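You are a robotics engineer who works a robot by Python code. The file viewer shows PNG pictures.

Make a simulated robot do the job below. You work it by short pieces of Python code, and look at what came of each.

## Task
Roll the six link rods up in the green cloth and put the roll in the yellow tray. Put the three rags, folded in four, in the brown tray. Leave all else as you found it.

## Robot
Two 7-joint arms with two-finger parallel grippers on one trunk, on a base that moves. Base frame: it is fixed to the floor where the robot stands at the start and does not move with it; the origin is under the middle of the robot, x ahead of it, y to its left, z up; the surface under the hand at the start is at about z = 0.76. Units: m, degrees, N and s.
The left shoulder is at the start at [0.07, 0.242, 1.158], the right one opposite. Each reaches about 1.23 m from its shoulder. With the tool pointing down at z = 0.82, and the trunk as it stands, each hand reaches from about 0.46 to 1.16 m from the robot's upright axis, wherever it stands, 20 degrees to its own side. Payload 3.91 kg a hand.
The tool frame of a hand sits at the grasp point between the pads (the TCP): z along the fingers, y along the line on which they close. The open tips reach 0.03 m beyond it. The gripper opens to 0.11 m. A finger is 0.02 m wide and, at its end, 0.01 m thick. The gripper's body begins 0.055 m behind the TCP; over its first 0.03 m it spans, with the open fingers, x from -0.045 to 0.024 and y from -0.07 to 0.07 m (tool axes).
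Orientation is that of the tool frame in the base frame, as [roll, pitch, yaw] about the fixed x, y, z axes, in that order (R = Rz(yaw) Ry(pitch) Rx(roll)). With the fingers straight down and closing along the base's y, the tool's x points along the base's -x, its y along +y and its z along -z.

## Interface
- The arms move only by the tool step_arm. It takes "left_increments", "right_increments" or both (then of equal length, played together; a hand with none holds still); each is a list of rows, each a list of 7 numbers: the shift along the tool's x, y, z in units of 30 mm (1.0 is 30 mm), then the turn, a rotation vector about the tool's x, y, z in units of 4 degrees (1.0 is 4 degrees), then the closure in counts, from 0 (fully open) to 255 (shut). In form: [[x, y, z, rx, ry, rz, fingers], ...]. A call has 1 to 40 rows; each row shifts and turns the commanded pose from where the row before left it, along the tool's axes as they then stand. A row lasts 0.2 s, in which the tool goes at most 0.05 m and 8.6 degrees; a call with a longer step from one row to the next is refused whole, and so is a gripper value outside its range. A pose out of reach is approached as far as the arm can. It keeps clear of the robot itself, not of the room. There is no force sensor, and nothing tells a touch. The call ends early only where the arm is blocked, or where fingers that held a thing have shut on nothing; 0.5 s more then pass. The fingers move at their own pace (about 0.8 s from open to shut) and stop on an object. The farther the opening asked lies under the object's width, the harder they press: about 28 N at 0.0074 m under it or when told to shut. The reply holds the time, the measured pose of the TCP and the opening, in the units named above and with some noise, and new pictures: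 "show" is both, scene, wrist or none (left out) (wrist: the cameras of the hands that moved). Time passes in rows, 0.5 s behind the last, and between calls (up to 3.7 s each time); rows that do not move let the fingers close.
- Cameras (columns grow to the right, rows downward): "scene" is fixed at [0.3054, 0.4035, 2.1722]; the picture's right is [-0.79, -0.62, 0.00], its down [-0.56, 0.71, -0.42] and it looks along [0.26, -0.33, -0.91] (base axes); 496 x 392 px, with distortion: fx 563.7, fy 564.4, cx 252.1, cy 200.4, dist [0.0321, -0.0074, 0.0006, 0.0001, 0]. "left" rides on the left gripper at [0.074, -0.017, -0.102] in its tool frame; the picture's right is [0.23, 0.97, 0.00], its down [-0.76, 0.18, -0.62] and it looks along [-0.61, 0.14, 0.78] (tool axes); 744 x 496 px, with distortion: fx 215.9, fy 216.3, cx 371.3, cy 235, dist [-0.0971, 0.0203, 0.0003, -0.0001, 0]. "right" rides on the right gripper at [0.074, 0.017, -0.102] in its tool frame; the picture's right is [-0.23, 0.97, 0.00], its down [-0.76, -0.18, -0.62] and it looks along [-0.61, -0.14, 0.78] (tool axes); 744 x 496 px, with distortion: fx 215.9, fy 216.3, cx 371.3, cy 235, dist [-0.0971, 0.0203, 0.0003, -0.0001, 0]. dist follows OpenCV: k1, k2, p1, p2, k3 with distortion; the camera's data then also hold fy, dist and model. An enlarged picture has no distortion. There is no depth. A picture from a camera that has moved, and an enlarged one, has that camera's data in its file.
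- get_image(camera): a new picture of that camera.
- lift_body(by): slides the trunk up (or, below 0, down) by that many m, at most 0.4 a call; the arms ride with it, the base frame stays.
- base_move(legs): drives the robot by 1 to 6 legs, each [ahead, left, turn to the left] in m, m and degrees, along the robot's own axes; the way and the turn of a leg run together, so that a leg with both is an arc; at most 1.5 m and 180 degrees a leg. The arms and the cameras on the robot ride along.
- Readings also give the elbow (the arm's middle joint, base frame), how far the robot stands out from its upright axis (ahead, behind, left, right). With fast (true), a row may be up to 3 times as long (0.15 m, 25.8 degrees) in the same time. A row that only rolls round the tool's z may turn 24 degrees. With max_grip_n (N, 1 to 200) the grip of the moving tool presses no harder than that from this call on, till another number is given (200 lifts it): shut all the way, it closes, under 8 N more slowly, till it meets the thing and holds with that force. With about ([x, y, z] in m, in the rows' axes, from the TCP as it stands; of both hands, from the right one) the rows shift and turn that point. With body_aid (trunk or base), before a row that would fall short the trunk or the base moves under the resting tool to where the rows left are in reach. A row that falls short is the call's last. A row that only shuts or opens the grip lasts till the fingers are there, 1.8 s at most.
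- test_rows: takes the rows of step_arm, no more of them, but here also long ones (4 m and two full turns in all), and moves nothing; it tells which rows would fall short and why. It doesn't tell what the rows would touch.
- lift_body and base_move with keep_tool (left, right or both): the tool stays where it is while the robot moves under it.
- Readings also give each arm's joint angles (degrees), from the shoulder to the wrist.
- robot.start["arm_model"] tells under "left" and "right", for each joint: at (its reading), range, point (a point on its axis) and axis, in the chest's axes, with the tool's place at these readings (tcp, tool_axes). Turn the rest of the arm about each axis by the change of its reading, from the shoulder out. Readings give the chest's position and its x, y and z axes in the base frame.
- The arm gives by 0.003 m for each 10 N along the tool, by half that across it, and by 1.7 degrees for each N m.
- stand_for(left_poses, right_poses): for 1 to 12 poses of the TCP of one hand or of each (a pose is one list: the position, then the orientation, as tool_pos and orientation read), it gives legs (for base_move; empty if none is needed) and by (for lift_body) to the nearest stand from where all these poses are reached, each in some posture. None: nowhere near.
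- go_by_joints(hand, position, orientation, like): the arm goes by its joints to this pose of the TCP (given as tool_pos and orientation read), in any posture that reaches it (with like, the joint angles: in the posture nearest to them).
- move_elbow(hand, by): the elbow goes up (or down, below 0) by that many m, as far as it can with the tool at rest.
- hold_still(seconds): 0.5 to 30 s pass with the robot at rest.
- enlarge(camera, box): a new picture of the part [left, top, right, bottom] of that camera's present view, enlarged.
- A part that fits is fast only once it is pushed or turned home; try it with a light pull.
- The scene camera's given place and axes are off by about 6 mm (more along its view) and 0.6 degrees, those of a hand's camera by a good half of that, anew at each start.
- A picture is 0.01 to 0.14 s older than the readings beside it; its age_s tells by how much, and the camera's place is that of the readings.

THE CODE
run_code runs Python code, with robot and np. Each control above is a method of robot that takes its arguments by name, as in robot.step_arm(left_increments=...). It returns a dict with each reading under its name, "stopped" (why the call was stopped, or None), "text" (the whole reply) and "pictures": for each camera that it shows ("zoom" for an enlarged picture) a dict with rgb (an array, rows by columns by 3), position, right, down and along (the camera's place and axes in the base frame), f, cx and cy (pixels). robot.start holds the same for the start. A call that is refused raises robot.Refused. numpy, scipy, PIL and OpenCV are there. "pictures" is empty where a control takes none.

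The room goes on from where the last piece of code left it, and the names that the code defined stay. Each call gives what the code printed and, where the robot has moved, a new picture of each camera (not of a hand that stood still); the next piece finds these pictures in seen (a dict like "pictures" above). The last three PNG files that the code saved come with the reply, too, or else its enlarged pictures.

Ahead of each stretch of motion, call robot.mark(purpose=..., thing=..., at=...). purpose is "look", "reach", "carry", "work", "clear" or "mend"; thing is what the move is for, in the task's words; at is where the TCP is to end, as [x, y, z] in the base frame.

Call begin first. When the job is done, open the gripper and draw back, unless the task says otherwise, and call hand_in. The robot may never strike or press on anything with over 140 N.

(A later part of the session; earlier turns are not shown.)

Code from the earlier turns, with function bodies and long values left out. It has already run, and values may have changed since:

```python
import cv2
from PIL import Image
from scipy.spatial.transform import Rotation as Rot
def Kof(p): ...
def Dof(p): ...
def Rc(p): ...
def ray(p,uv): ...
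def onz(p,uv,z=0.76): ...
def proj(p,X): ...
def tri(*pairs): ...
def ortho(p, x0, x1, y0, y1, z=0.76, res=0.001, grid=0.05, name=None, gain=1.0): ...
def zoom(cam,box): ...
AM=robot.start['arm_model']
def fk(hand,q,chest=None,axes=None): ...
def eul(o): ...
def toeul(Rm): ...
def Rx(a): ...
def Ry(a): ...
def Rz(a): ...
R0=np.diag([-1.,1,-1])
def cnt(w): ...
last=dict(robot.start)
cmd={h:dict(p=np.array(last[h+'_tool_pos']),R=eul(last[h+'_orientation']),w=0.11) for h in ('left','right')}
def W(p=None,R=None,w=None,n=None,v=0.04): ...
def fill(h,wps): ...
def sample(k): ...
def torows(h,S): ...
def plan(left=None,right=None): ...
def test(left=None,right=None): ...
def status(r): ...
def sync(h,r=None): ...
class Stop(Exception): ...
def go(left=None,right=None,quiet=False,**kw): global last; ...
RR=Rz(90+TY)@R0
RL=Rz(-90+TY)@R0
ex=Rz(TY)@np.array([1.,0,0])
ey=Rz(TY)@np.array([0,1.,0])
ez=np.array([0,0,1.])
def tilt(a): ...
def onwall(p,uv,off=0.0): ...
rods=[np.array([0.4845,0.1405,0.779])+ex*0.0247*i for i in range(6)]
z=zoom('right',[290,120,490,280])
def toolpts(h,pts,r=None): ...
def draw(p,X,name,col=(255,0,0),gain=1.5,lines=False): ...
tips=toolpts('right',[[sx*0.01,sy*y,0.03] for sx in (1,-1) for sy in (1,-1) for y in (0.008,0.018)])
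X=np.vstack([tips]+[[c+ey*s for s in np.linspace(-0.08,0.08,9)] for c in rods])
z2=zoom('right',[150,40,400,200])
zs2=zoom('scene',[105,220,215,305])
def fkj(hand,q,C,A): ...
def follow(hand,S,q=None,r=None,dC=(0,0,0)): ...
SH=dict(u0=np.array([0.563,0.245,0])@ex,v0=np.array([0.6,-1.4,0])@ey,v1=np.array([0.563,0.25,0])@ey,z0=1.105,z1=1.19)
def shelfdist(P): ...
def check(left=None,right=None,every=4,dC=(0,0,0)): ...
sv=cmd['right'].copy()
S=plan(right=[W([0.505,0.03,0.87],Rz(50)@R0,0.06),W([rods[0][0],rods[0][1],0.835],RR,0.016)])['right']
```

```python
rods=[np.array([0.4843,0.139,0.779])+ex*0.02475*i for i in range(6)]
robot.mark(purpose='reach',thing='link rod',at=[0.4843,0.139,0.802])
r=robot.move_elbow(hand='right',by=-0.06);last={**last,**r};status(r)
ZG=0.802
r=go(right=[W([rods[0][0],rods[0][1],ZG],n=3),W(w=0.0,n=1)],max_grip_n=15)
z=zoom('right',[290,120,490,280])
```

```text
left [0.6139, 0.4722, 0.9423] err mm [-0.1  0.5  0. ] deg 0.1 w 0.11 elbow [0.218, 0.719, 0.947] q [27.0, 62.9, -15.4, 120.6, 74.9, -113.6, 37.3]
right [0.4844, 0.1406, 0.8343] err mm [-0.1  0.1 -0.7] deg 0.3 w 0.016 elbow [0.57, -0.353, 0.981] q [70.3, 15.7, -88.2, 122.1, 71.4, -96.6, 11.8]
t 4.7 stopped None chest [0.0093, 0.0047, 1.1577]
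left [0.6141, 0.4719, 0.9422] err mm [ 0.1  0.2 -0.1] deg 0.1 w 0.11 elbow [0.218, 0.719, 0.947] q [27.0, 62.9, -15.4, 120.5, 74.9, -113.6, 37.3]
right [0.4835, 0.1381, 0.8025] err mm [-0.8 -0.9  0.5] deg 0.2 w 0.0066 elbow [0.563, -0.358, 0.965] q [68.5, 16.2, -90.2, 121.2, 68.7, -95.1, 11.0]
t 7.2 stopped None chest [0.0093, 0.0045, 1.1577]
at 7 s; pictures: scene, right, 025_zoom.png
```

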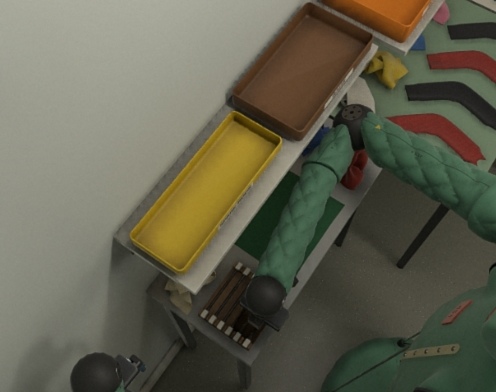

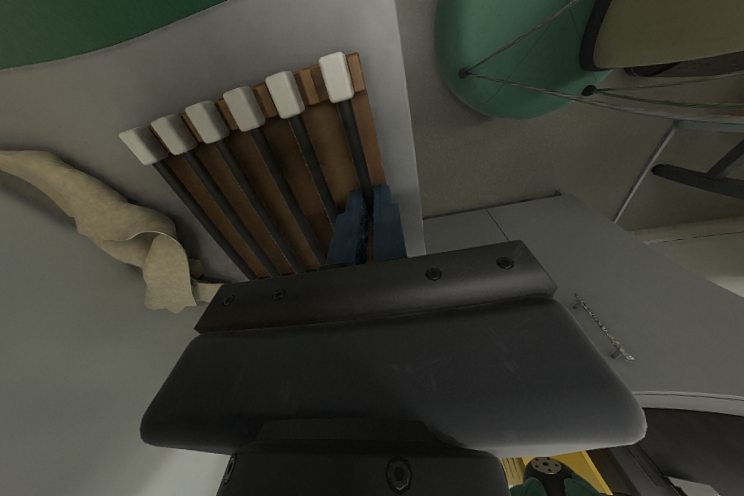

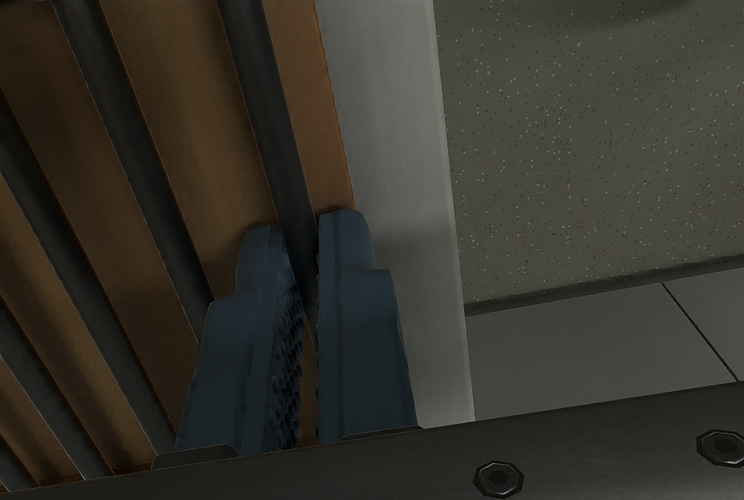

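```python
B=np.array([0.587,-0.108,0.0])
def at(p,z): return np.array([p[0],p[1],z])
t=B+ex*0.0138
robot.mark(purpose='carry',thing='link rod',at=at(t,0.796).tolist())
r=go(right=[W(at(rods[0],0.828),n=2),W(at(rods[0]+(t-rods[0])*0.5,0.84)),W(at(t,0.815)),W(at(t,0.797),n=2)])
P2=robot.get_image(camera='right')['pictures']['right']
ortho(P2,0.42,0.82,-0.35,0.3,name='a.png',gain=1.5,res=0.0008)
zs3=zoom('scene',[300,110,400,200])
```

```text
left [0.6143, 0.4715, 0.9424] err mm [ 0.3 -0.2  0.1] deg 0.1 w 0.11 elbow [0.217, 0.72, 0.947] q [26.9, 63.0, -15.2, 120.4, 75.0, -113.5, 37.1]
right [0.5991, -0.1087, 0.7976] err mm [-1.7 -1.5  0.6] deg 0.3 w 0.0066 elbow [0.459, -0.592, 1.013] q [69.4, 44.0, -86.4, 123.0, 71.2, -89.0, -14.3]
t 10.0 stopped None chest [0.0091, 0.002, 1.1566]
at 10 s; pictures: scene, right, a.png
```

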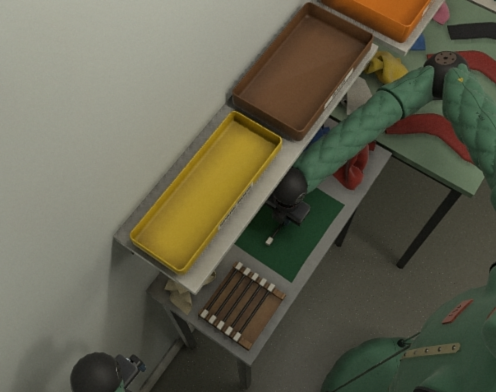

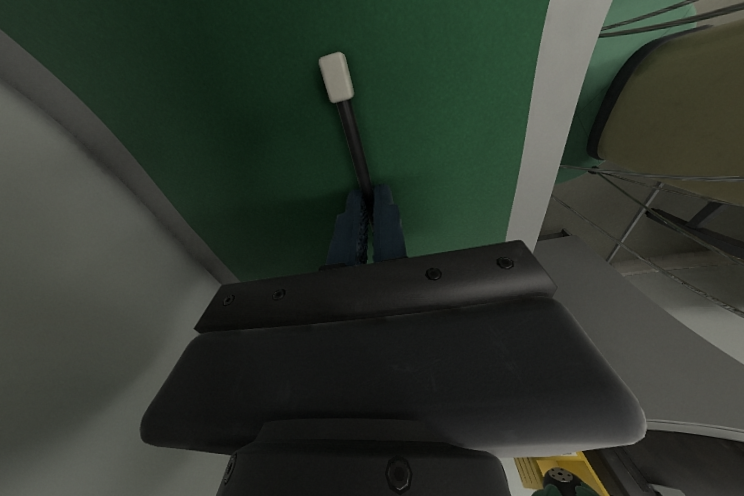

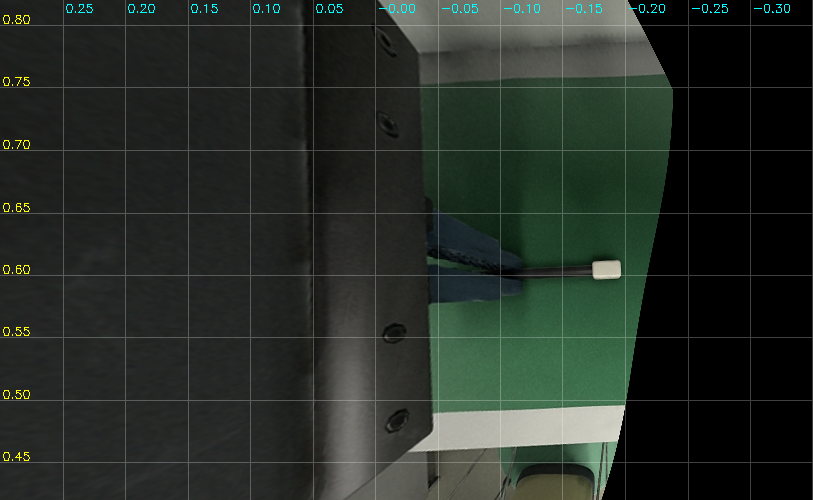

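```python
def fetch(i,frm,first=[]):
    sync('right')
    robot.mark(purpose='reach',thing='link rod',at=at(rods[i],ZG).tolist())
    go(right=first+[W(at(frm,0.825),RR,n=2),W(at((frm+rods[i])/2,0.84),w=0.0155),W(at(rods[i],0.826)),W(n=1)],quiet=True)
    e=np.array(last['right_tool_pos'])-cmd['right']['p'];sync('right')
    r=go(right=[W(at(rods[i],ZG),RR,n=3),W(w=0.0,n=1)],quiet=True)
    print('rod',i,'hover err',(e*1000).round(1),'pos',r['right_tool_pos'],'w',r['right_width'],'elbow',r['right_elbow'])
    assert 0.005<r['right_width']<0.009
def bring(i,t,z):
    sync('right')
    robot.mark(purpose='carry',thing='link rod',at=at(t,z).tolist())
    go(right=[W(at(rods[i],0.828),RR,n=2),W(at((rods[i]+t)/2,0.842)),W(at(t,z+0.016)),W(n=1)],quiet=True)
    sync('right')
    r=go(right=[W(at(t,z),RR,n=2)],quiet=True)
    print('at',r['right_tool_pos'],'target',at(t,z).round(4),'w',r['right_width'])
def letgo(w=0.0155):
    robot.mark(purpose='clear',thing='link rod',at=(cmd['right']['p']+ez*0.03).tolist())
    go(right=[W(w=w,n=1)],quiet=True)
sync('right');t1=B+ex*0.0138
go(right=[W(at(t1,0.7935),RR,n=1)]);letgo()
fetch(1,t1)
t2=B-ex*0.0138
bring(1,t2,0.794)
z=zoom('right',[230,20,470,220])
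```

```text
left [0.6142, 0.4717, 0.9423] err mm [0.2 0.  0. ] deg 0.1 w 0.11 elbow [0.217, 0.72, 0.947] q [26.9, 63.0, -15.2, 120.4, 75.0, -113.5, 37.1]
right [0.6012, -0.1073, 0.7935] err mm [ 0.4 -0.1  0. ] deg 0.5 w 0.0066 elbow [0.459, -0.591, 1.011] q [69.1, 43.9, -86.5, 122.5, 71.3, -88.5, -15.2]
t 10.7 stopped None chest [0.0091, 0.0021, 1.1566]
rod 1 hover err [0.5 0.7 0.2] pos [0.5089, 0.1405, 0.8018] w 0.0066 elbow [0.563, -0.359, 0.966]
at [0.5728, -0.1087, 0.7943] target [ 0.5732 -0.1088  0.794 ] w 0.0066
at 19 s; pictures: scene, right, 037_zoom.png
```

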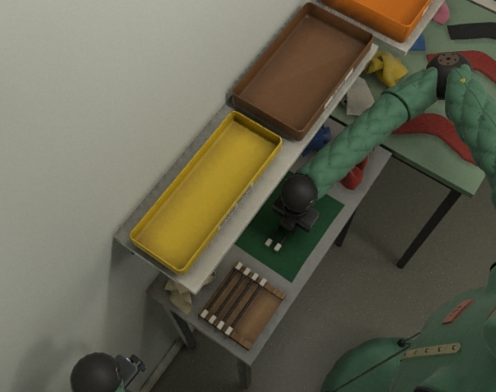

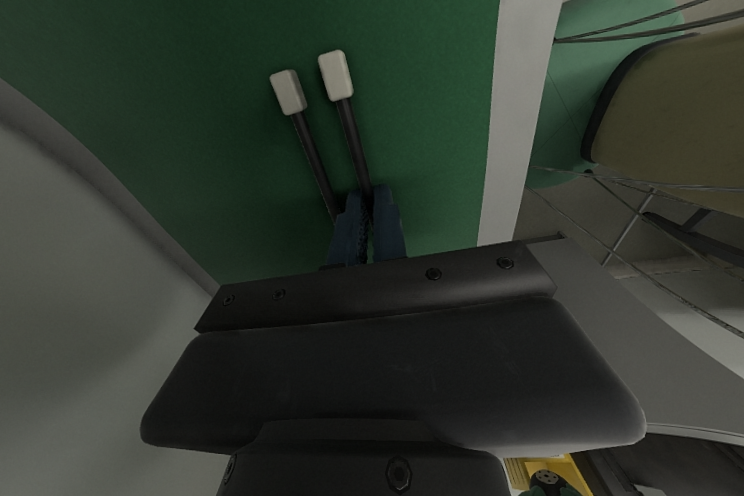

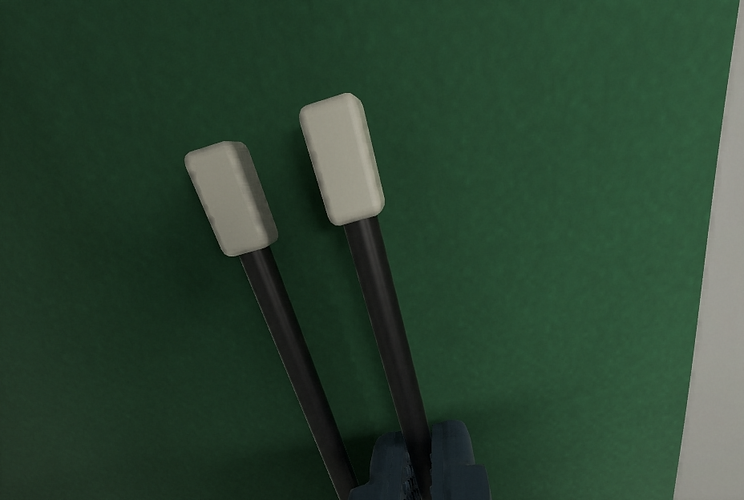

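```python
print('held top',onz(z,[[299,108],[353,92],[385,210],[332,226]],0.7776))
for zz in (0.772,0.774,0.776): print(zz,onz(z,[[184,152],[232,140],[270,246],[226,257]],zz)[:,:2].round(4).tolist())
print('side bottom',onz(z,[[246,145],[278,236]],0.762))
letgo()
fetch(2,t2)
t3=B.copy()
bring(2,t3,0.8035)
z=zoom('right',[230,20,470,220])
```

```text
held top [[ 0.5821 -0.1947  0.7776]
 [ 0.5715 -0.1951  0.7776]
 [ 0.5696 -0.1765  0.7776]
 [ 0.5813 -0.1756  0.7776]]
0.772 [[0.6088, -0.1926], [0.5982, -0.1928], [0.5974, -0.1738], [0.6083, -0.1734]]
0.774 [[0.608, -0.1925], [0.5976, -0.1927], [0.5968, -0.174], [0.6075, -0.1736]]
0.776 [[0.6072, -0.1924], [0.5969, -0.1925], [0.5962, -0.1741], [0.6067, -0.1737]]
side bottom [[ 0.5987 -0.1922  0.762 ]
 [ 0.5978 -0.1746  0.762 ]]
rod 2 hover err [ 0.4 -0.2  1.2] pos [0.5337, 0.1419, 0.8021] w 0.0066 elbow [0.566, -0.361, 0.975]
at [0.5866, -0.1084, 0.8036] target [ 0.587  -0.108   0.8035] w 0.0066
at 27 s; pictures: scene, right, 044_zoom.png
```

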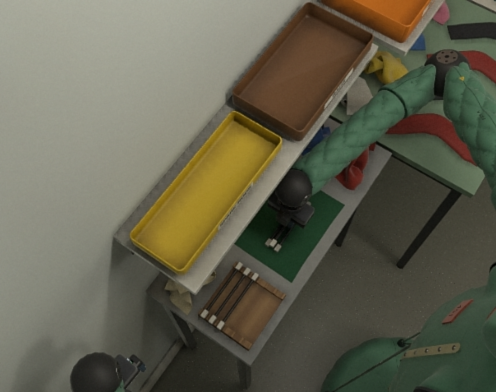

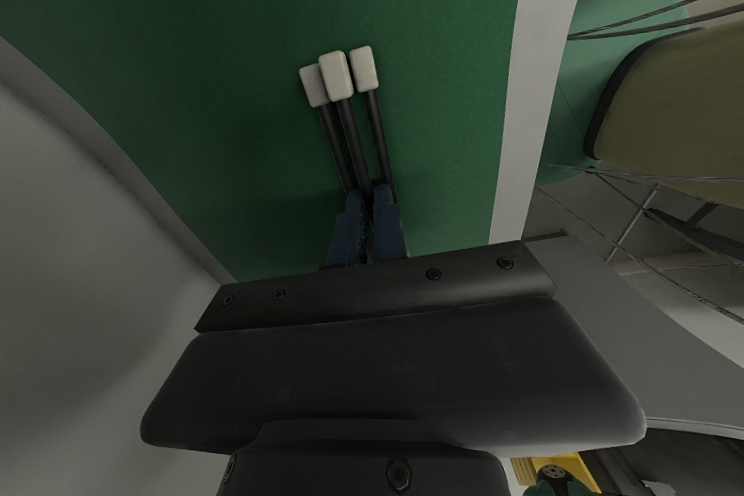

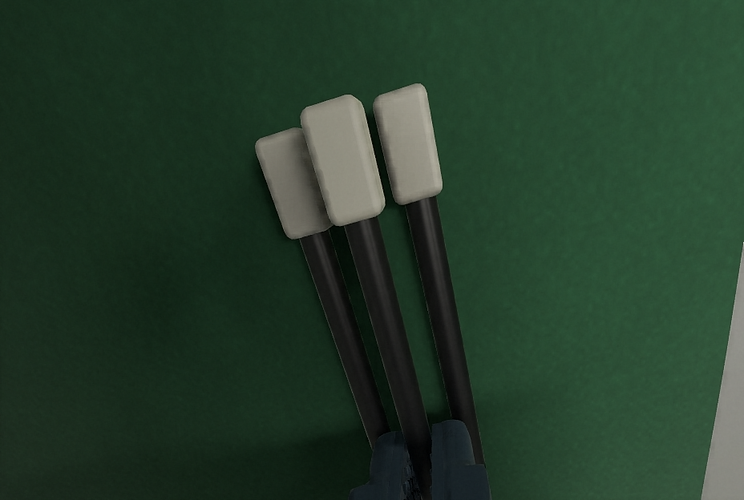

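```python
go(right=[W(at(t3,0.8025),RR,n=1)],quiet=True)
letgo(0.014)
fetch(3,t3)
t4=B+ex*0.0132
bring(3,t4,0.8055)
z=zoom('right',[230,20,470,220])
```

```text
rod 3 hover err [-0.3 -0.1  0.7] pos [0.5578, 0.143, 0.8025] w 0.007 elbow [0.568, -0.361, 0.98]
at [0.6003, -0.1076, 0.8052] target [ 0.6002 -0.1073  0.8055] w 0.007
at 35 s; pictures: scene, right, 052_zoom.png
```

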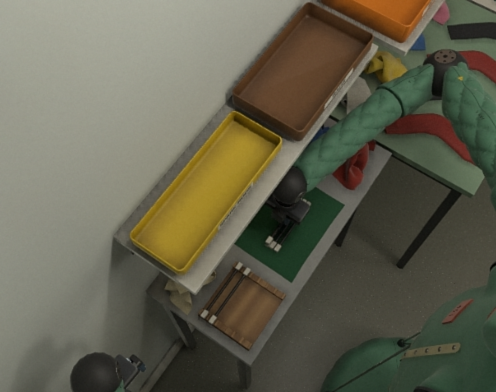

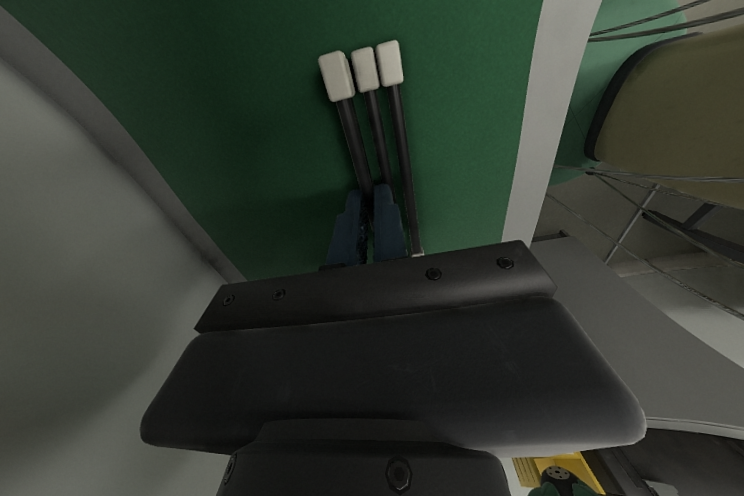

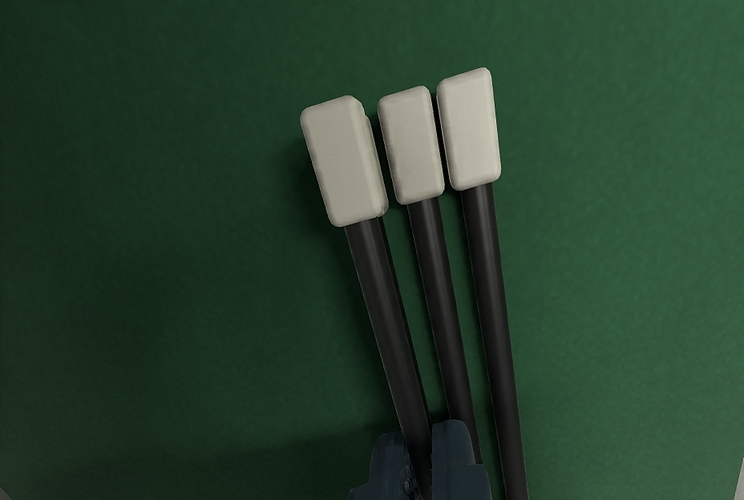

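```python
letgo(0.014)
fetch(4,t4)
t5=B-ex*0.0135
bring(4,t5,0.8055)
zz5=zoom('right',[230,20,470,220])
letgo(0.014)
fetch(5,t5)
t6=B.copy()
bring(5,t6,0.8155)
z=zoom('right',[230,20,470,220])
```

```text
rod 4 hover err [ 0.2 -0.  -0.2] pos [0.5837, 0.1454, 0.8023] w 0.0066 elbow [0.57, -0.359, 0.984]
at [0.5738, -0.1086, 0.8051] target [ 0.5735 -0.1088  0.8055] w 0.0066
rod 5 hover err [-0.2 -0.1  1. ] pos [0.608, 0.1466, 0.8021] w 0.0066 elbow [0.571, -0.359, 0.988]
at [0.5877, -0.1081, 0.8151] target [ 0.587  -0.108   0.8155] w 0.007
at 51 s; pictures: scene, right, 059_zoom.png, 065_zoom.png
```

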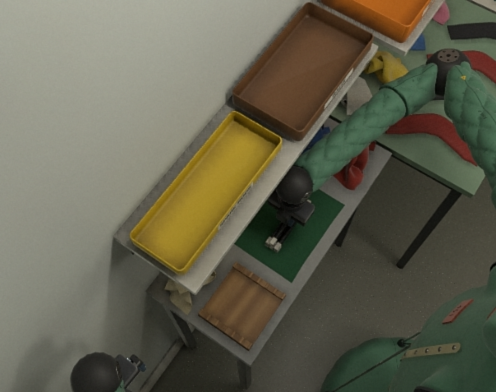

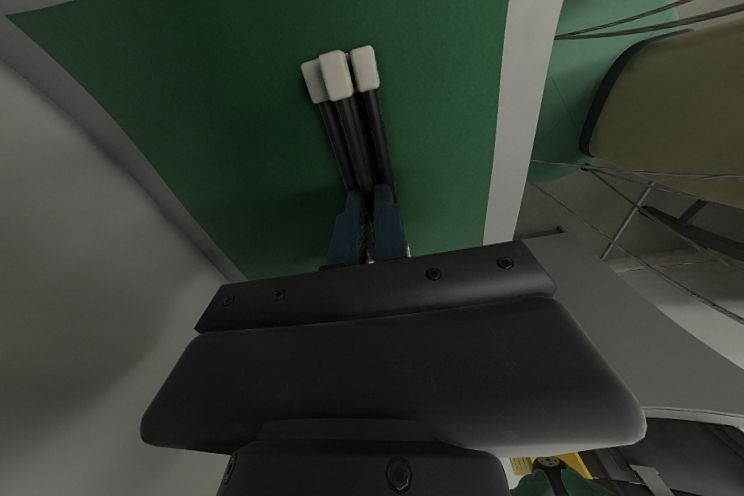

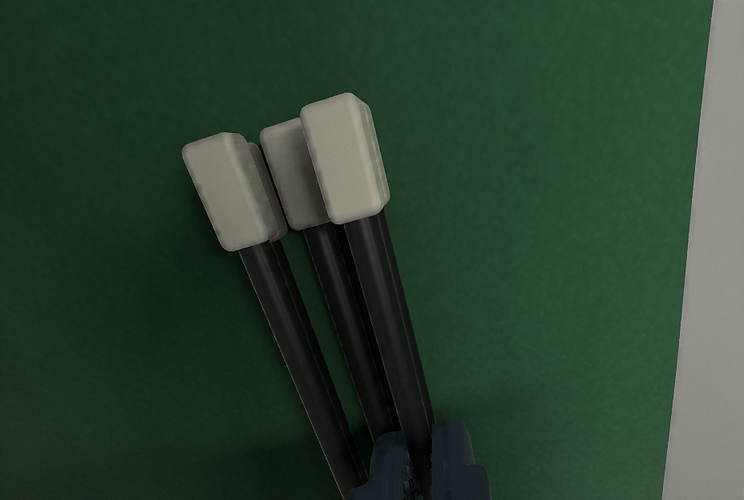

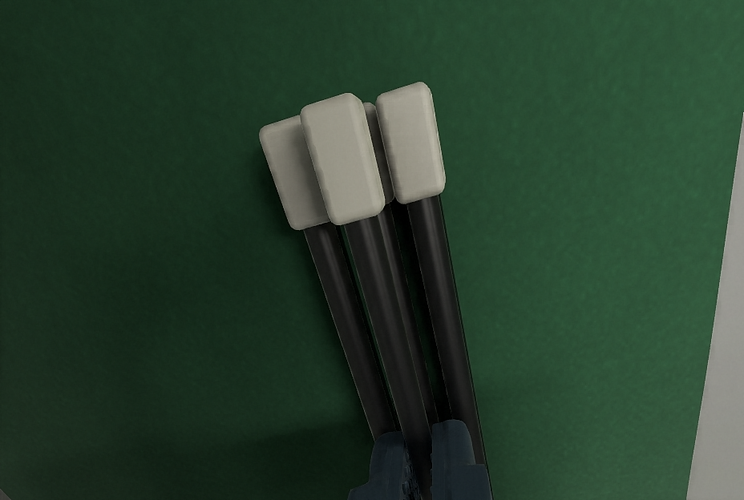

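```python
def T(u,v,z): return ex*u+ey*v+ez*z
def uvz(P):
    P=np.array(P);return np.stack([P@ex,P@ey,P[...,2]],-1)
def tipW(tip,Rm,w=None,n=None,d=0.03,v=0.04): return W(np.array(tip)-d*Rm[:,2],Rm,w,n,v)
VC=-0.141
def both(u,z,a=0,w=None,n=None,dv=0.07,d=0.03):
    return tipW(T(u,VC+dv,z),tilt(a)@RL,w,n,d),tipW(T(u,VC-dv,z),tilt(a)@RR,w,n,d)
def LR(seq): return dict(left=[s[0] for s in seq],right=[s[1] for s in seq])
def check(left=None,right=None,every=4,dC=(0,0,0),verbose=True):
    S=plan(left,right)
    for h,s in S.items():
        o=follow(h,s,dC=dC);cl=[];wl=[];lo=[]
        for (q,el,wr,e),(p,Rm,w) in zip(o,s):
            F=el+np.linspace(0,1,12)[:,None]*(wr-el);rad=np.linspace(0.06,0.047,12)
            body=p+np.array([[x,y,zz] for x in (-0.045,0.024) for y in (-0.07,0.07) for zz in (-0.055,-0.09)]+[[0.095,y,-0.102] for y in (-0.035,0.035)])@Rm.T
            cl.append(min(min(shelfdist(F)-rad),min(shelfdist(body))));wl.append(min(0.776-max(F@ex+rad),0.776-max(body@ex)))
            ov=np.vstack([F-ez*rad[:,None],body]);ov=ov[ov@ex>0.44];lo.append(min(ov[:,2])-0.76 if len(ov) else 9)
        print(h,'rows',len(s),'shelf %.3f@%d wall %.3f@%d table %.3f@%d maxerr %.3f'%(min(cl),np.argmin(cl),min(wl),np.argmin(wl),min(lo),np.argmin(lo),max(x[3] for x in o)))
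        if verbose:
          for i in sorted(set(list(range(0,len(o),every))+[len(o)-1])):
            q,el,wr,e=o[i];print('  ',i,s[i][0].round(3),'el',el.round(3),'wr',wr.round(3),'q',q.round(0),'e %.3f sh %.3f wall %.3f'%(e,cl[i],wl[i]))
appL=[W([0.56,0.38,0.90],Rz(-15)@R0,0.09),W([0.50,0.16,0.86],Rz(-55)@R0,0.05),both(0.502,0.785,w=0.024)[0]]
appR=[W(at(t6,0.835),RR,n=3),W(T(0.54,VC-0.04,0.835),RR,n=3),both(0.502,0.785,w=0.024)[1]]
seq=[both(0.502,0.761),both(0.46,0.77),both(0.49,0.805,15),both(0.55,0.80,45),both(0.54,0.82,0),both(0.54,0.765,-25),both(0.53,0.775,60)]
check(left=appL+LR(seq)['left'],right=appR+LR(seq)['right'])
```

```text
left rows 52 shelf 0.015@6 wall 0.008@51 table -0.003@51 maxerr 0.000
   0 [0.593 0.441 0.926] el [0.215 0.715 0.935] wr [0.594 0.441 1.116] q [  25.   62.  -17.  123.   74. -112.   35.] e 0.000 sh 0.142 wall 0.104
   4 [0.536 0.318 0.886] el [0.244 0.678 0.886] wr [0.536 0.318 1.076] q [  27.   55.  -26.  134.   70. -114.   29.] e 0.000 sh 0.032 wall 0.150
   8 [0.502 0.192 0.866] el [0.326 0.621 0.868] wr [0.502 0.192 1.056] q [  38.   47.  -46.  138.   67. -114.   23.] e 0.000 sh 0.034 wall 0.181
   12 [0.503 0.034 0.842] el [0.435 0.493 0.846] wr [0.503 0.034 1.032] q [  47.   31.  -63.  132.   63. -114.   15.] e 0.000 sh 0.055 wall 0.193
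   16 [ 0.505 -0.043  0.791] el [0.459 0.433 0.832] wr [ 0.505 -0.043  0.981] q [  49.   24.  -71.  125.   58. -110.    1.] e 0.000 sh 0.097 wall 0.204
   20 [ 0.485 -0.044  0.827] el [0.461 0.419 0.827] wr [ 0.518 -0.042  1.014] q [  48.   23.  -66.  125.   70. -114.    5.] e 0.000 sh 0.063 wall 0.209
   24 [ 0.555 -0.04   0.826] el [0.478 0.411 0.843] wr [ 0.658 -0.034  0.985] q [  50.   22.  -63.  108.   92. -114.   -2.] e 0.000 sh 0.073 wall 0.074
   28 [ 0.57  -0.039  0.827] el [0.493 0.419 0.869] wr [ 0.671 -0.034  0.988] q [  54.   23.  -66.  107.   93. -111.   -4.] e 0.000 sh 0.070 wall 0.061
   32 [ 0.548 -0.04   0.848] el [0.504 0.437 0.897] wr [ 0.569 -0.039  1.037] q [  58.   25.  -70.  120.   73. -108.    2.] e 0.000 sh 0.022 wall 0.152
   36 [ 0.532 -0.041  0.801] el [0.497 0.448 0.895] wr [ 0.471 -0.045  0.981] q [  58.   26.  -82.  128.   44. -105.    6.] e 0.000 sh 0.117 wall 0.195
   40 [ 0.531 -0.041  0.791] el [0.49  0.448 0.884] wr [ 0.508 -0.043  0.98 ] q [  56.   26.  -78.  124.   55. -104.    3.] e 0.000 sh 0.097 wall 0.185
   44 [ 0.534 -0.041  0.79 ] el [0.482 0.439 0.866] wr [ 0.591 -0.038  0.972] q [  53.   25.  -71.  115.   78. -105.   -1.] e 0.000 sh 0.086 wall 0.141
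   48 [ 0.544 -0.041  0.79 ] el [0.476 0.419 0.845] wr [ 0.671 -0.034  0.932] q [  51.   23.  -67.  104.   99. -110.   -4.] e 0.000 sh 0.126 wall 0.061
   51 [ 0.559 -0.04   0.79 ] el [0.477 0.402 0.837] wr [ 0.723 -0.031  0.885] q [  50.   21.  -67.   95.  114. -114.   -5.] e 0.000 sh 0.173 wall 0.008
right rows 52 shelf 0.022@32 wall 0.008@51 table -0.003@51 maxerr 0.000
   0 [ 0.587 -0.108  0.824] el [ 0.461 -0.593  1.023] wr [ 0.587 -0.108  1.014] q [ 71.  44. -85. 124.  73. -90. -14.] e 0.000 sh 0.042 wall 0.126
   4 [ 0.582 -0.114  0.835] el [ 0.458 -0.599  1.028] wr [ 0.582 -0.114  1.025] q [ 71.  45. -85. 125.  74. -91. -13.] e 0.000 sh 0.033 wall 0.131
   8 [ 0.556 -0.144  0.835] el [ 0.43  -0.628  1.033] wr [ 0.555 -0.144  1.025] q [ 70.  49. -85. 129.  74. -90. -14.] e 0.000 sh 0.038 wall 0.159
   12 [ 0.527 -0.171  0.83 ] el [ 0.401 -0.655  1.036] wr [ 0.527 -0.171  1.02 ] q [ 69.  53. -86. 133.  73. -89. -14.] e 0.000 sh 0.056 wall 0.190
   16 [ 0.513 -0.183  0.791] el [ 0.383 -0.664  1.022] wr [ 0.513 -0.183  0.981] q [ 66.  55. -88. 133.  68. -87. -14.] e 0.000 sh 0.097 wall 0.204
   20 [ 0.493 -0.184  0.827] el [ 0.39  -0.663  1.036] wr [ 0.526 -0.182  1.014] q [ 69.  55. -86. 133.  82. -91. -15.] e 0.000 sh 0.063 wall 0.209
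   24 [ 0.563 -0.18   0.826] el [ 0.439 -0.618  1.027] wr [ 0.666 -0.174  0.985] q [  70.   48.  -85.  115.  103. -101.  -24.] e 0.000 sh 0.054 wall 0.074
   28 [ 0.577 -0.179  0.827] el [ 0.444 -0.614  1.029] wr [ 0.678 -0.173  0.988] q [  71.   47.  -85.  113.  103. -101.  -25.] e 0.000 sh 0.049 wall 0.061
   32 [ 0.555 -0.18   0.848] el [ 0.41  -0.651  1.05 ] wr [ 0.577 -0.179  1.037] q [ 72.  53. -85. 128.  82. -92. -18.] e 0.000 sh 0.022 wall 0.152
   36 [ 0.54  -0.181  0.801] el [ 0.373 -0.672  1.024] wr [ 0.479 -0.185  0.981] q [ 66.  56. -90. 137.  48. -83. -10.] e 0.000 sh 0.117 wall 0.199
   40 [ 0.539 -0.181  0.791] el [ 0.386 -0.663  1.026] wr [ 0.516 -0.182  0.98 ] q [ 67.  55. -89. 133.  62. -85. -14.] e 0.000 sh 0.097 wall 0.185
   44 [ 0.542 -0.181  0.79 ] el [ 0.414 -0.64   1.024] wr [ 0.599 -0.178  0.972] q [ 69.  51. -88. 123.  87. -92. -21.] e 0.000 sh 0.077 wall 0.141
   48 [ 0.552 -0.18   0.79 ] el [ 0.442 -0.608  1.009] wr [ 0.679 -0.173  0.932] q [  68.   46.  -88.  111.  108. -102.  -26.] e 0.000 sh 0.086 wall 0.061
   51 [ 0.567 -0.18   0.79 ] el [ 0.462 -0.579  0.991] wr [ 0.731 -0.17   0.885] q [  67.   42.  -89.  101.  122. -111.  -27.] e 0.000 sh 0.102 wall 0.008
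at 51 s; pictures: none, as the robot has not moved
```

```python
go(right=[W(at(t6,0.8145),RR,n=1)],quiet=True)
letgo(0.014)
robot.mark(purpose='reach',thing='green cloth',at=T(0.502,VC+0.07,0.791).tolist())
r=robot.move_elbow(hand='left',by=0.08);last={**last,**r}
sync('left');sync('right')
UE=0.4856;G=0.022;UP=UE+0.005+G/2
appL=[W([0.545,0.38,0.88],Rz(-15)@R0,0.09),W([0.495,0.16,0.85],Rz(-55)@R0,0.05),both(UP,0.772,w=G)[0]]
appR=[W(at(t6,0.835),RR,n=3),W(T(0.53,VC-0.05,0.832),RR,n=3),both(UP,0.772,w=G)[1]]
check(left=appL,right=appR,verbose=False)
r=go(left=appL,right=appR)
PL=robot.get_image(camera='left')['pictures']['left'];PR=robot.get_image(camera='right')['pictures']['right']
zl=zoom('left',[250,60,550,290]);zr=zoom('right',[200,60,500,290])
```

```text
left rows 17 shelf 0.030@7 wall 0.105@0 table 0.003@16 maxerr 0.000
right rows 17 shelf 0.032@3 wall 0.126@0 table 0.097@16 maxerr 0.000
left [0.5047, -0.0438, 0.8034] err mm [-0.1 -0.9  1.4] deg 0.4 w 0.0223 elbow [0.507, 0.451, 0.915] q [60.2, 26.5, -80.9, 126.4, 64.7, -101.6, 8.5]
right [0.5135, -0.1829, 0.8015] err mm [ 0.9 -0.2 -0.5] deg 0.2 w 0.0219 elbow [0.383, -0.666, 1.031] q [67.6, 55.3, -87.7, 135.0, 69.0, -87.4, -13.4]
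t 57.9 stopped None chest [0.0097, -0.0021, 1.1576]
at 58 s; pictures: scene, right, left, 073_zoom.png, 074_zoom.png
```

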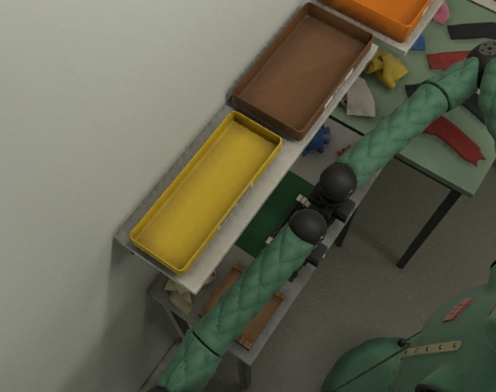

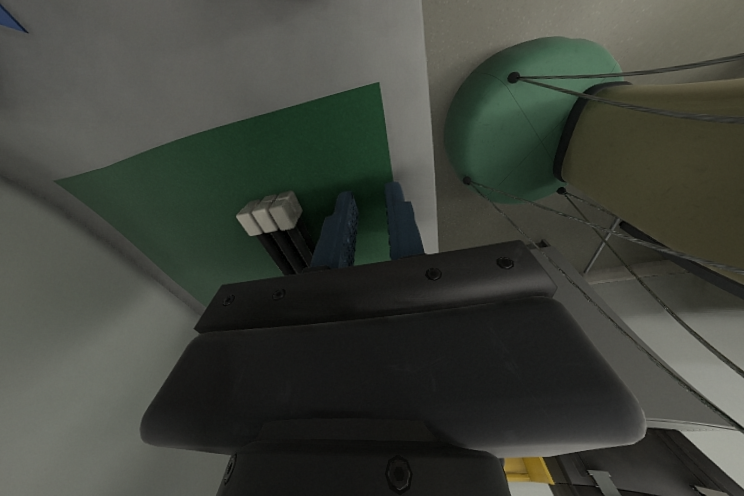

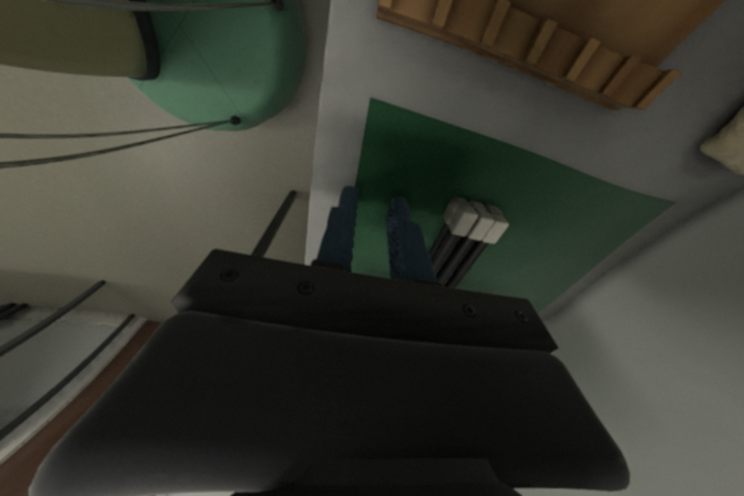

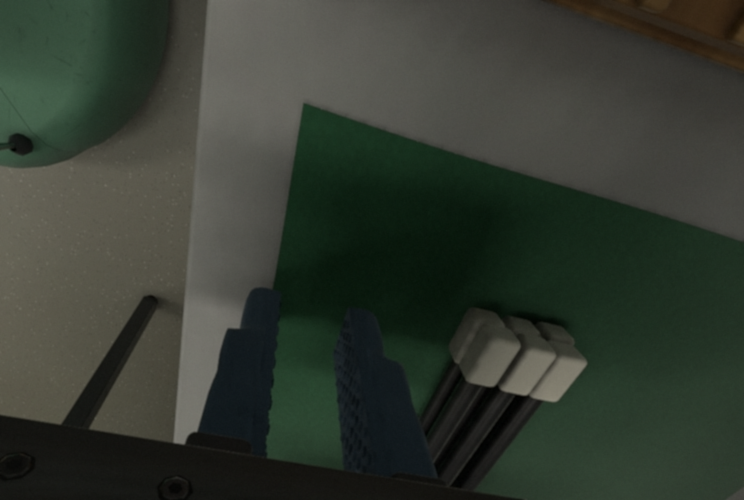

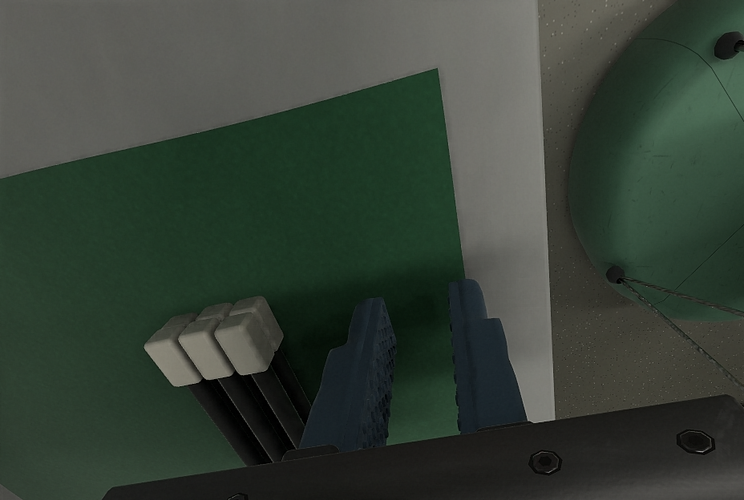

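```python
print('L',uvz(onz(zl,[[304,103],[277,285]],0.7605)),'R',uvz(onz(zr,[[438,69],[465,278]],0.7605)))
print('L far',uvz(onz(PL,[[676,203]],0.7605)),'R far',uvz(onz(PR,[[53,181]],0.7605)))
print('stack L',uvz(onz(zl,[[494,357],[530,366],[563,373]],0.785)),'R',uvz(onz(zr,[[172,357],[206,350],[240,342]],0.785)))
for h,zz in (('left',zl),('right',zr)):
    print(h,proj(zz,toolpts(h,[[0.01,y,0.03] for y in (-0.021,-0.011,0.011,0.021)])).round(0).tolist())
G=0.022;UP=UE+0.008+G/2
sync('left');sync('right')
r=go(**LR([both(UP,0.763,w=G,n=2)]))
for zt in (0.7605,0.759):
    r=go(**LR([both(UP,zt,w=G,n=1)]),quiet=True)
    print(zt,[round(r[h+'_tool_pos'][2]-0.03,4) for h in ('left','right')])
zl=zoom('left',[300,130,450,250]);zr=zoom('right',[290,130,440,250])
```

```text
L [[ 0.4867 -0.0113  0.7605]
 [ 0.4898 -0.0684  0.7605]] R [[ 0.4812 -0.2797  0.7605]
 [ 0.484  -0.2181  0.7605]]
L far [[ 0.7608 -0.0171  0.7605]] R far [[ 0.7418 -0.2833  0.7605]]
stack L [[ 0.5674 -0.0661  0.785 ]
 [ 0.5818 -0.0667  0.785 ]
 [ 0.5951 -0.0668  0.785 ]] R [[ 0.5865 -0.2239  0.785 ]
 [ 0.5736 -0.2239  0.785 ]
 [ 0.5608 -0.2242  0.785 ]]
left [[252.0, 278.0], [281.0, 285.0], [344.0, 298.0], [372.0, 304.0]]
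right [[354.0, 308.0], [382.0, 302.0], [444.0, 288.0], [473.0, 282.0]]
left [0.5076, -0.0425, 0.7935] err mm [-0.2  0.2  0.5] deg 0.4 w 0.0223 elbow [0.5039, 0.454, 0.911] q [59.7, 26.9, -81.3, 125.7, 64.3, -100.6, 7.1]
right [0.5155, -0.1828, 0.7933] err mm [-0.1 -0.3  0.3] deg 0.4 w 0.0219 elbow [0.385, -0.664, 1.027] q [67.2, 54.9, -88.2, 134.3, 68.3, -87.5, -13.5]
t 58.9 stopped None chest [0.0096, -0.002, 1.1576]
0.7605 [0.7612, 0.7617]
0.759 [0.761, 0.7616]
at 60 s; pictures: scene, right, left, 079_zoom.png, 080_zoom.png
```

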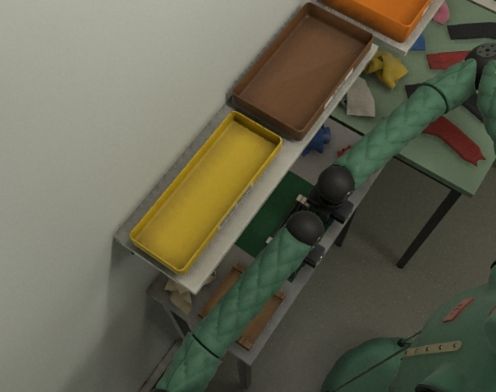

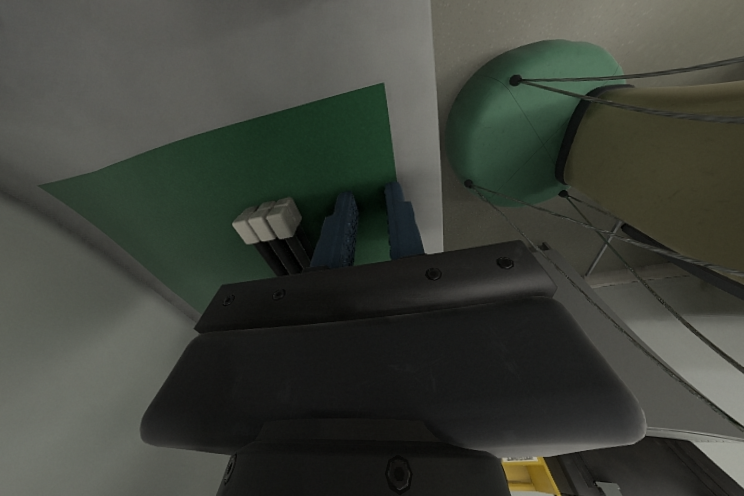

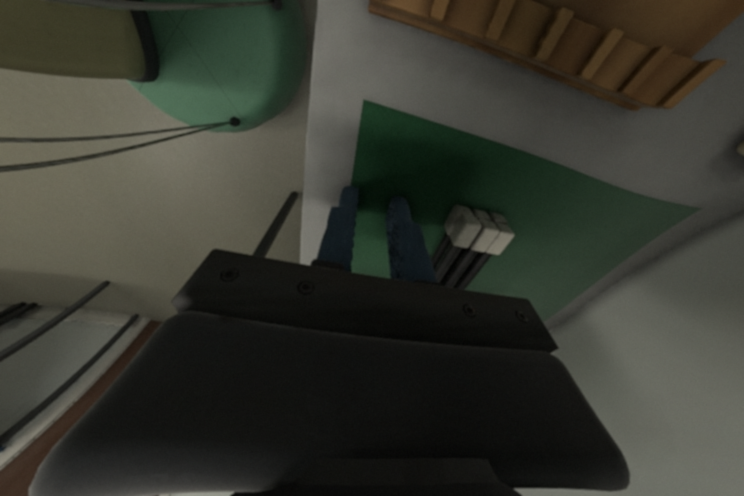

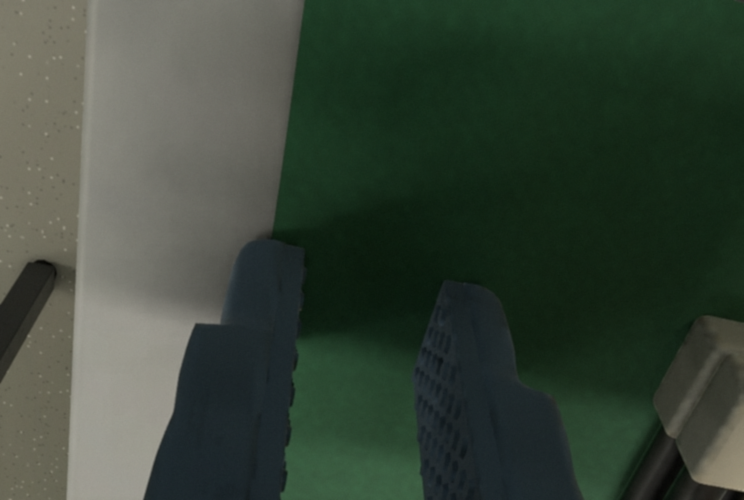

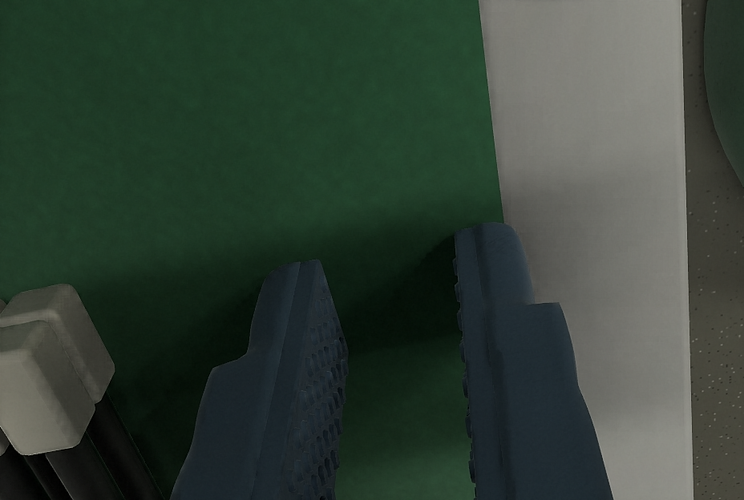

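```python
robot.mark(purpose='work',thing='green cloth',at=cmd['right']['p'].tolist())
r=go(**LR([both(UP+0.004,0.759,w=0.0,n=5),both(UP+0.004,0.759,w=0.0,n=1)]),max_grip_n=20)
zl=zoom('left',[280,90,480,250]);zr=zoom('right',[260,90,460,250])
```

```text
time: 61.6
left_tool_pos: [0.512, -0.0431, 0.7912]
left_orientation: [-179.6, -0.1, 92.9]
left_width: 0.0078
left_joint angles: [59.7, 26.8, -81.2, 125.0, 64.5, -100.4, 6.6]
left_elbow: [0.504, 0.453, 0.911]
right_tool_pos: [0.5206, -0.1824, 0.7918]
right_orientation: [179.7, -0.2, -86.9]
right_width: 0.0039
right_joint angles: [67.1, 54.7, -88.0, 133.6, 68.7, -87.3, -13.9]
right_elbow: [0.386, -0.662, 1.026]
left joints allow a turn about the tool's z of: [190.0, -170.0]
right joints allow a turn about the tool's z of: [190.0, -160.0]
trunk travel left (down, up): [-0.603, 0.337]
robot x, y, heading: [-0.0014, 0.0021, 0.1]
stands out: [0.61, 0.27, 0.53, 0.74]
chest position: [0.0095, -0.0021, 1.1575]
chest axes: [[1.0, -0.0001, -0.0082], [0.0001, 1.0, 0.0018], [0.0082, -0.0018, 1.0]]
stopped in row 4 (right hand): the held thing left the tool; the commanded pose is now the measured one
Traceback (most recent call last):
  File "code20", line 2, in <module>
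    r=go(**LR([both(UP+0.004,0.759,w=0.0,n=5),both(UP+0.004,0.759,w=0.0,n=1)]),max_grip_n=20)
  File "code7", line 79, in go
    raise Stop(r['stopped'])
Stop: stopped in row 4 (right hand): the held thing left the tool; the commanded pose is now the measured one
at 62 s; pictures: scene, right, left
```

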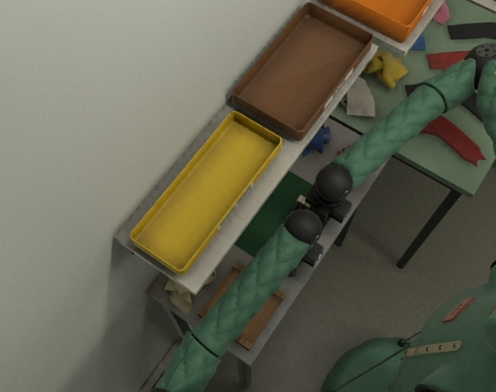

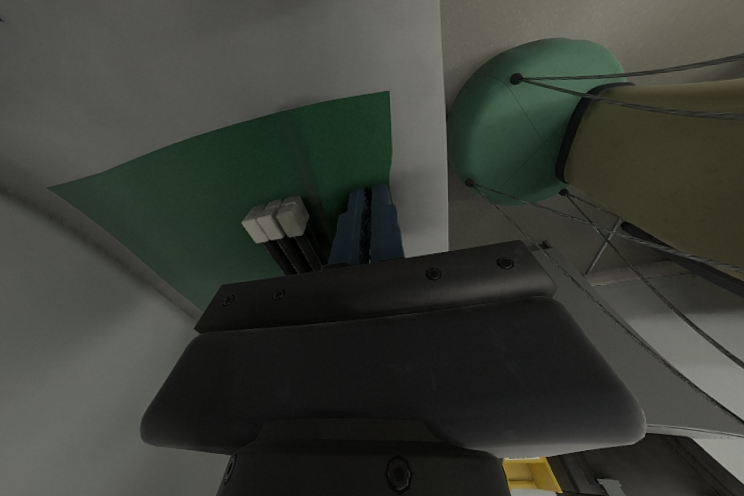

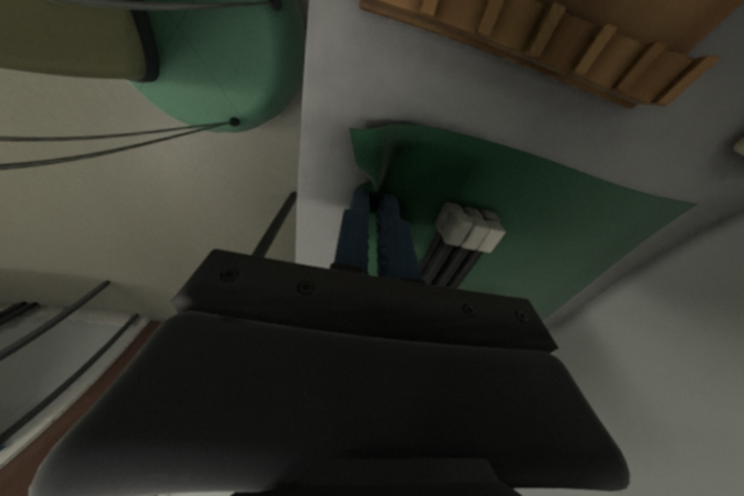

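```python
zl=zoom('left',[300,100,450,260]);zr=zoom('right',[270,80,440,260])
zs=zoom('scene',[240,150,360,290])
```

```text
at 62 s; pictures: 084_zoom.png, 085_zoom.png, 086_zoom.png
```

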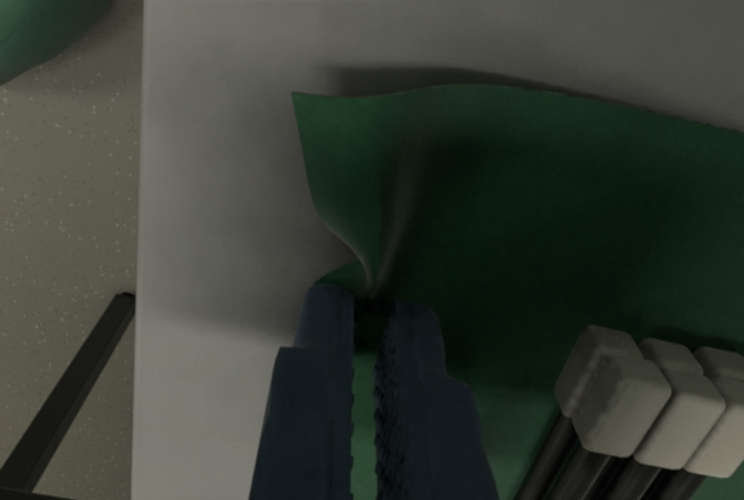

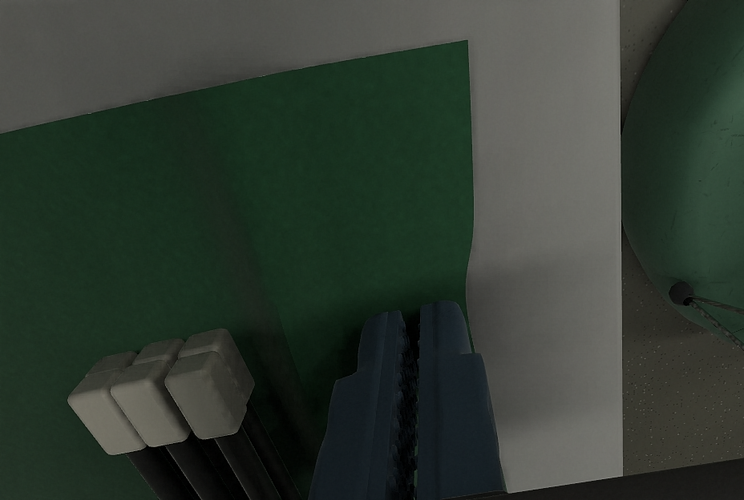

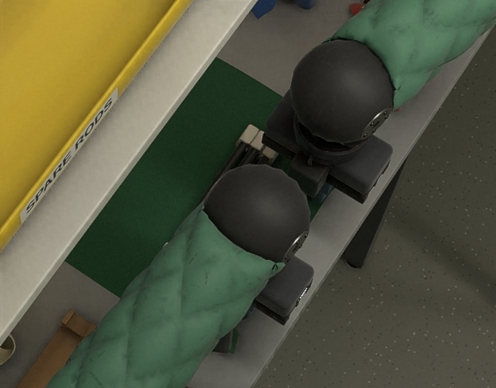

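```python
robot.mark(purpose='mend',thing='green cloth',at=T(0.513,VC-0.07,0.791).tolist())
cmd['right']['w']=0.004;cmd['left']['w']=0.004
r=go(left=[W(w=0.0,n=2),W(n=2)],right=[tipW(T(0.510,VC-0.07,0.767),RR,0.004,n=1),tipW(T(0.513,VC-0.07,0.767),RR,0.032,n=2),W(n=1)])
zr=zoom('right',[270,80,440,260])
PR=robot.get_image(camera='right')['pictures']['right']
```

```text
left [0.5113, -0.0429, 0.7912] err mm [-0.7  0.2  0. ] deg 0.1 w 0.0066 elbow [0.504, 0.453, 0.911] q [59.7, 26.8, -81.2, 125.0, 64.5, -100.5, 6.7]
right [0.5232, -0.1811, 0.7973] err mm [-0.8  0.9  0.3] deg 0.2 w 0.032 elbow [0.387, -0.662, 1.028] q [67.4, 54.6, -87.5, 133.6, 69.2, -87.5, -14.0]
t 63.4 stopped None chest [0.0097, -0.0021, 1.1576]
at 63 s; pictures: scene, right, 088_zoom.png
```

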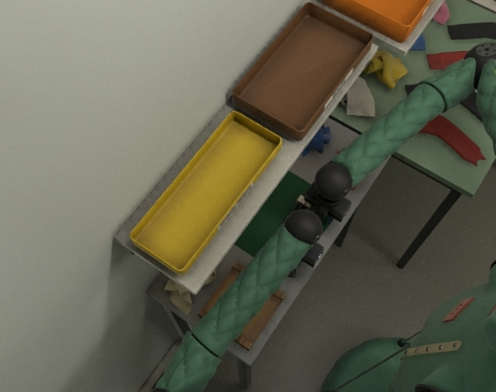

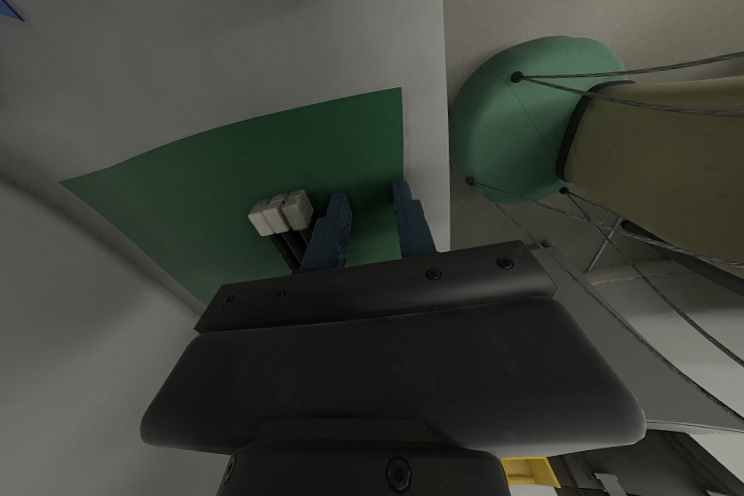

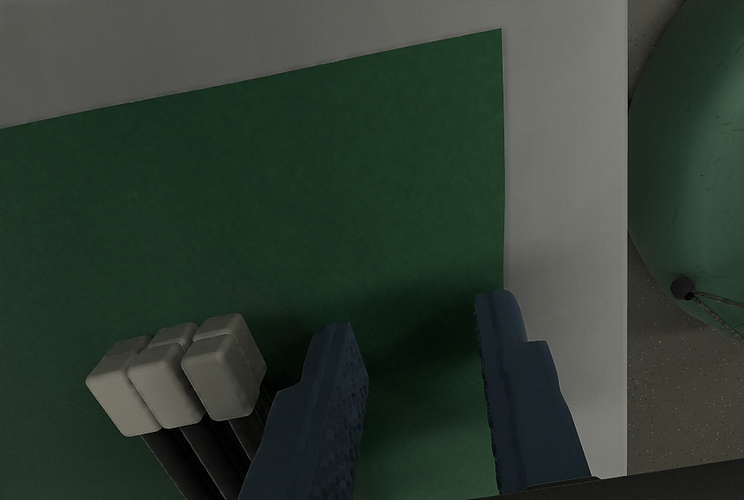

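```python
e=uvz(onz(zr,[[503,285],[501,28]],0.7605));print(e)
ue=e[0][0]+0.001
G=0.031;ur=ue+0.005+G/2;print(ur)
sync('right')
r=go(right=[tipW(T(ur,VC-0.07,0.764),RR,G,n=1),tipW(T(ur,VC-0.07,0.7595),RR,G,n=2),W(n=1)],quiet=True)
try:
    r=go(right=[tipW(T(ur+0.002,VC-0.07,0.7595),RR,0.0,n=7),W(n=1)])
except Stop as s: print(s)
zr=zoom('right',[270,80,440,260])
```

```text
[[ 0.4867 -0.2193  0.7605]
 [ 0.4796 -0.274   0.7605]]
0.5082119227610402
left [0.5113, -0.0428, 0.7912] err mm [-0.7  0.3  0. ] deg 0.1 w 0.0066 elbow [0.504, 0.453, 0.911] q [59.6, 26.8, -81.2, 125.0, 64.6, -100.5, 6.6]
right [0.521, -0.1827, 0.7917] err mm [-0.2 -0.5  2.2] deg 0.4 w 0.0015 elbow [0.384, -0.664, 1.025] q [66.8, 54.9, -87.8, 133.8, 67.9, -87.0, -13.9]
t 68.1 stopped None chest [0.0092, -0.0019, 1.1577]
at 68 s; pictures: scene, right, 093_zoom.png
```

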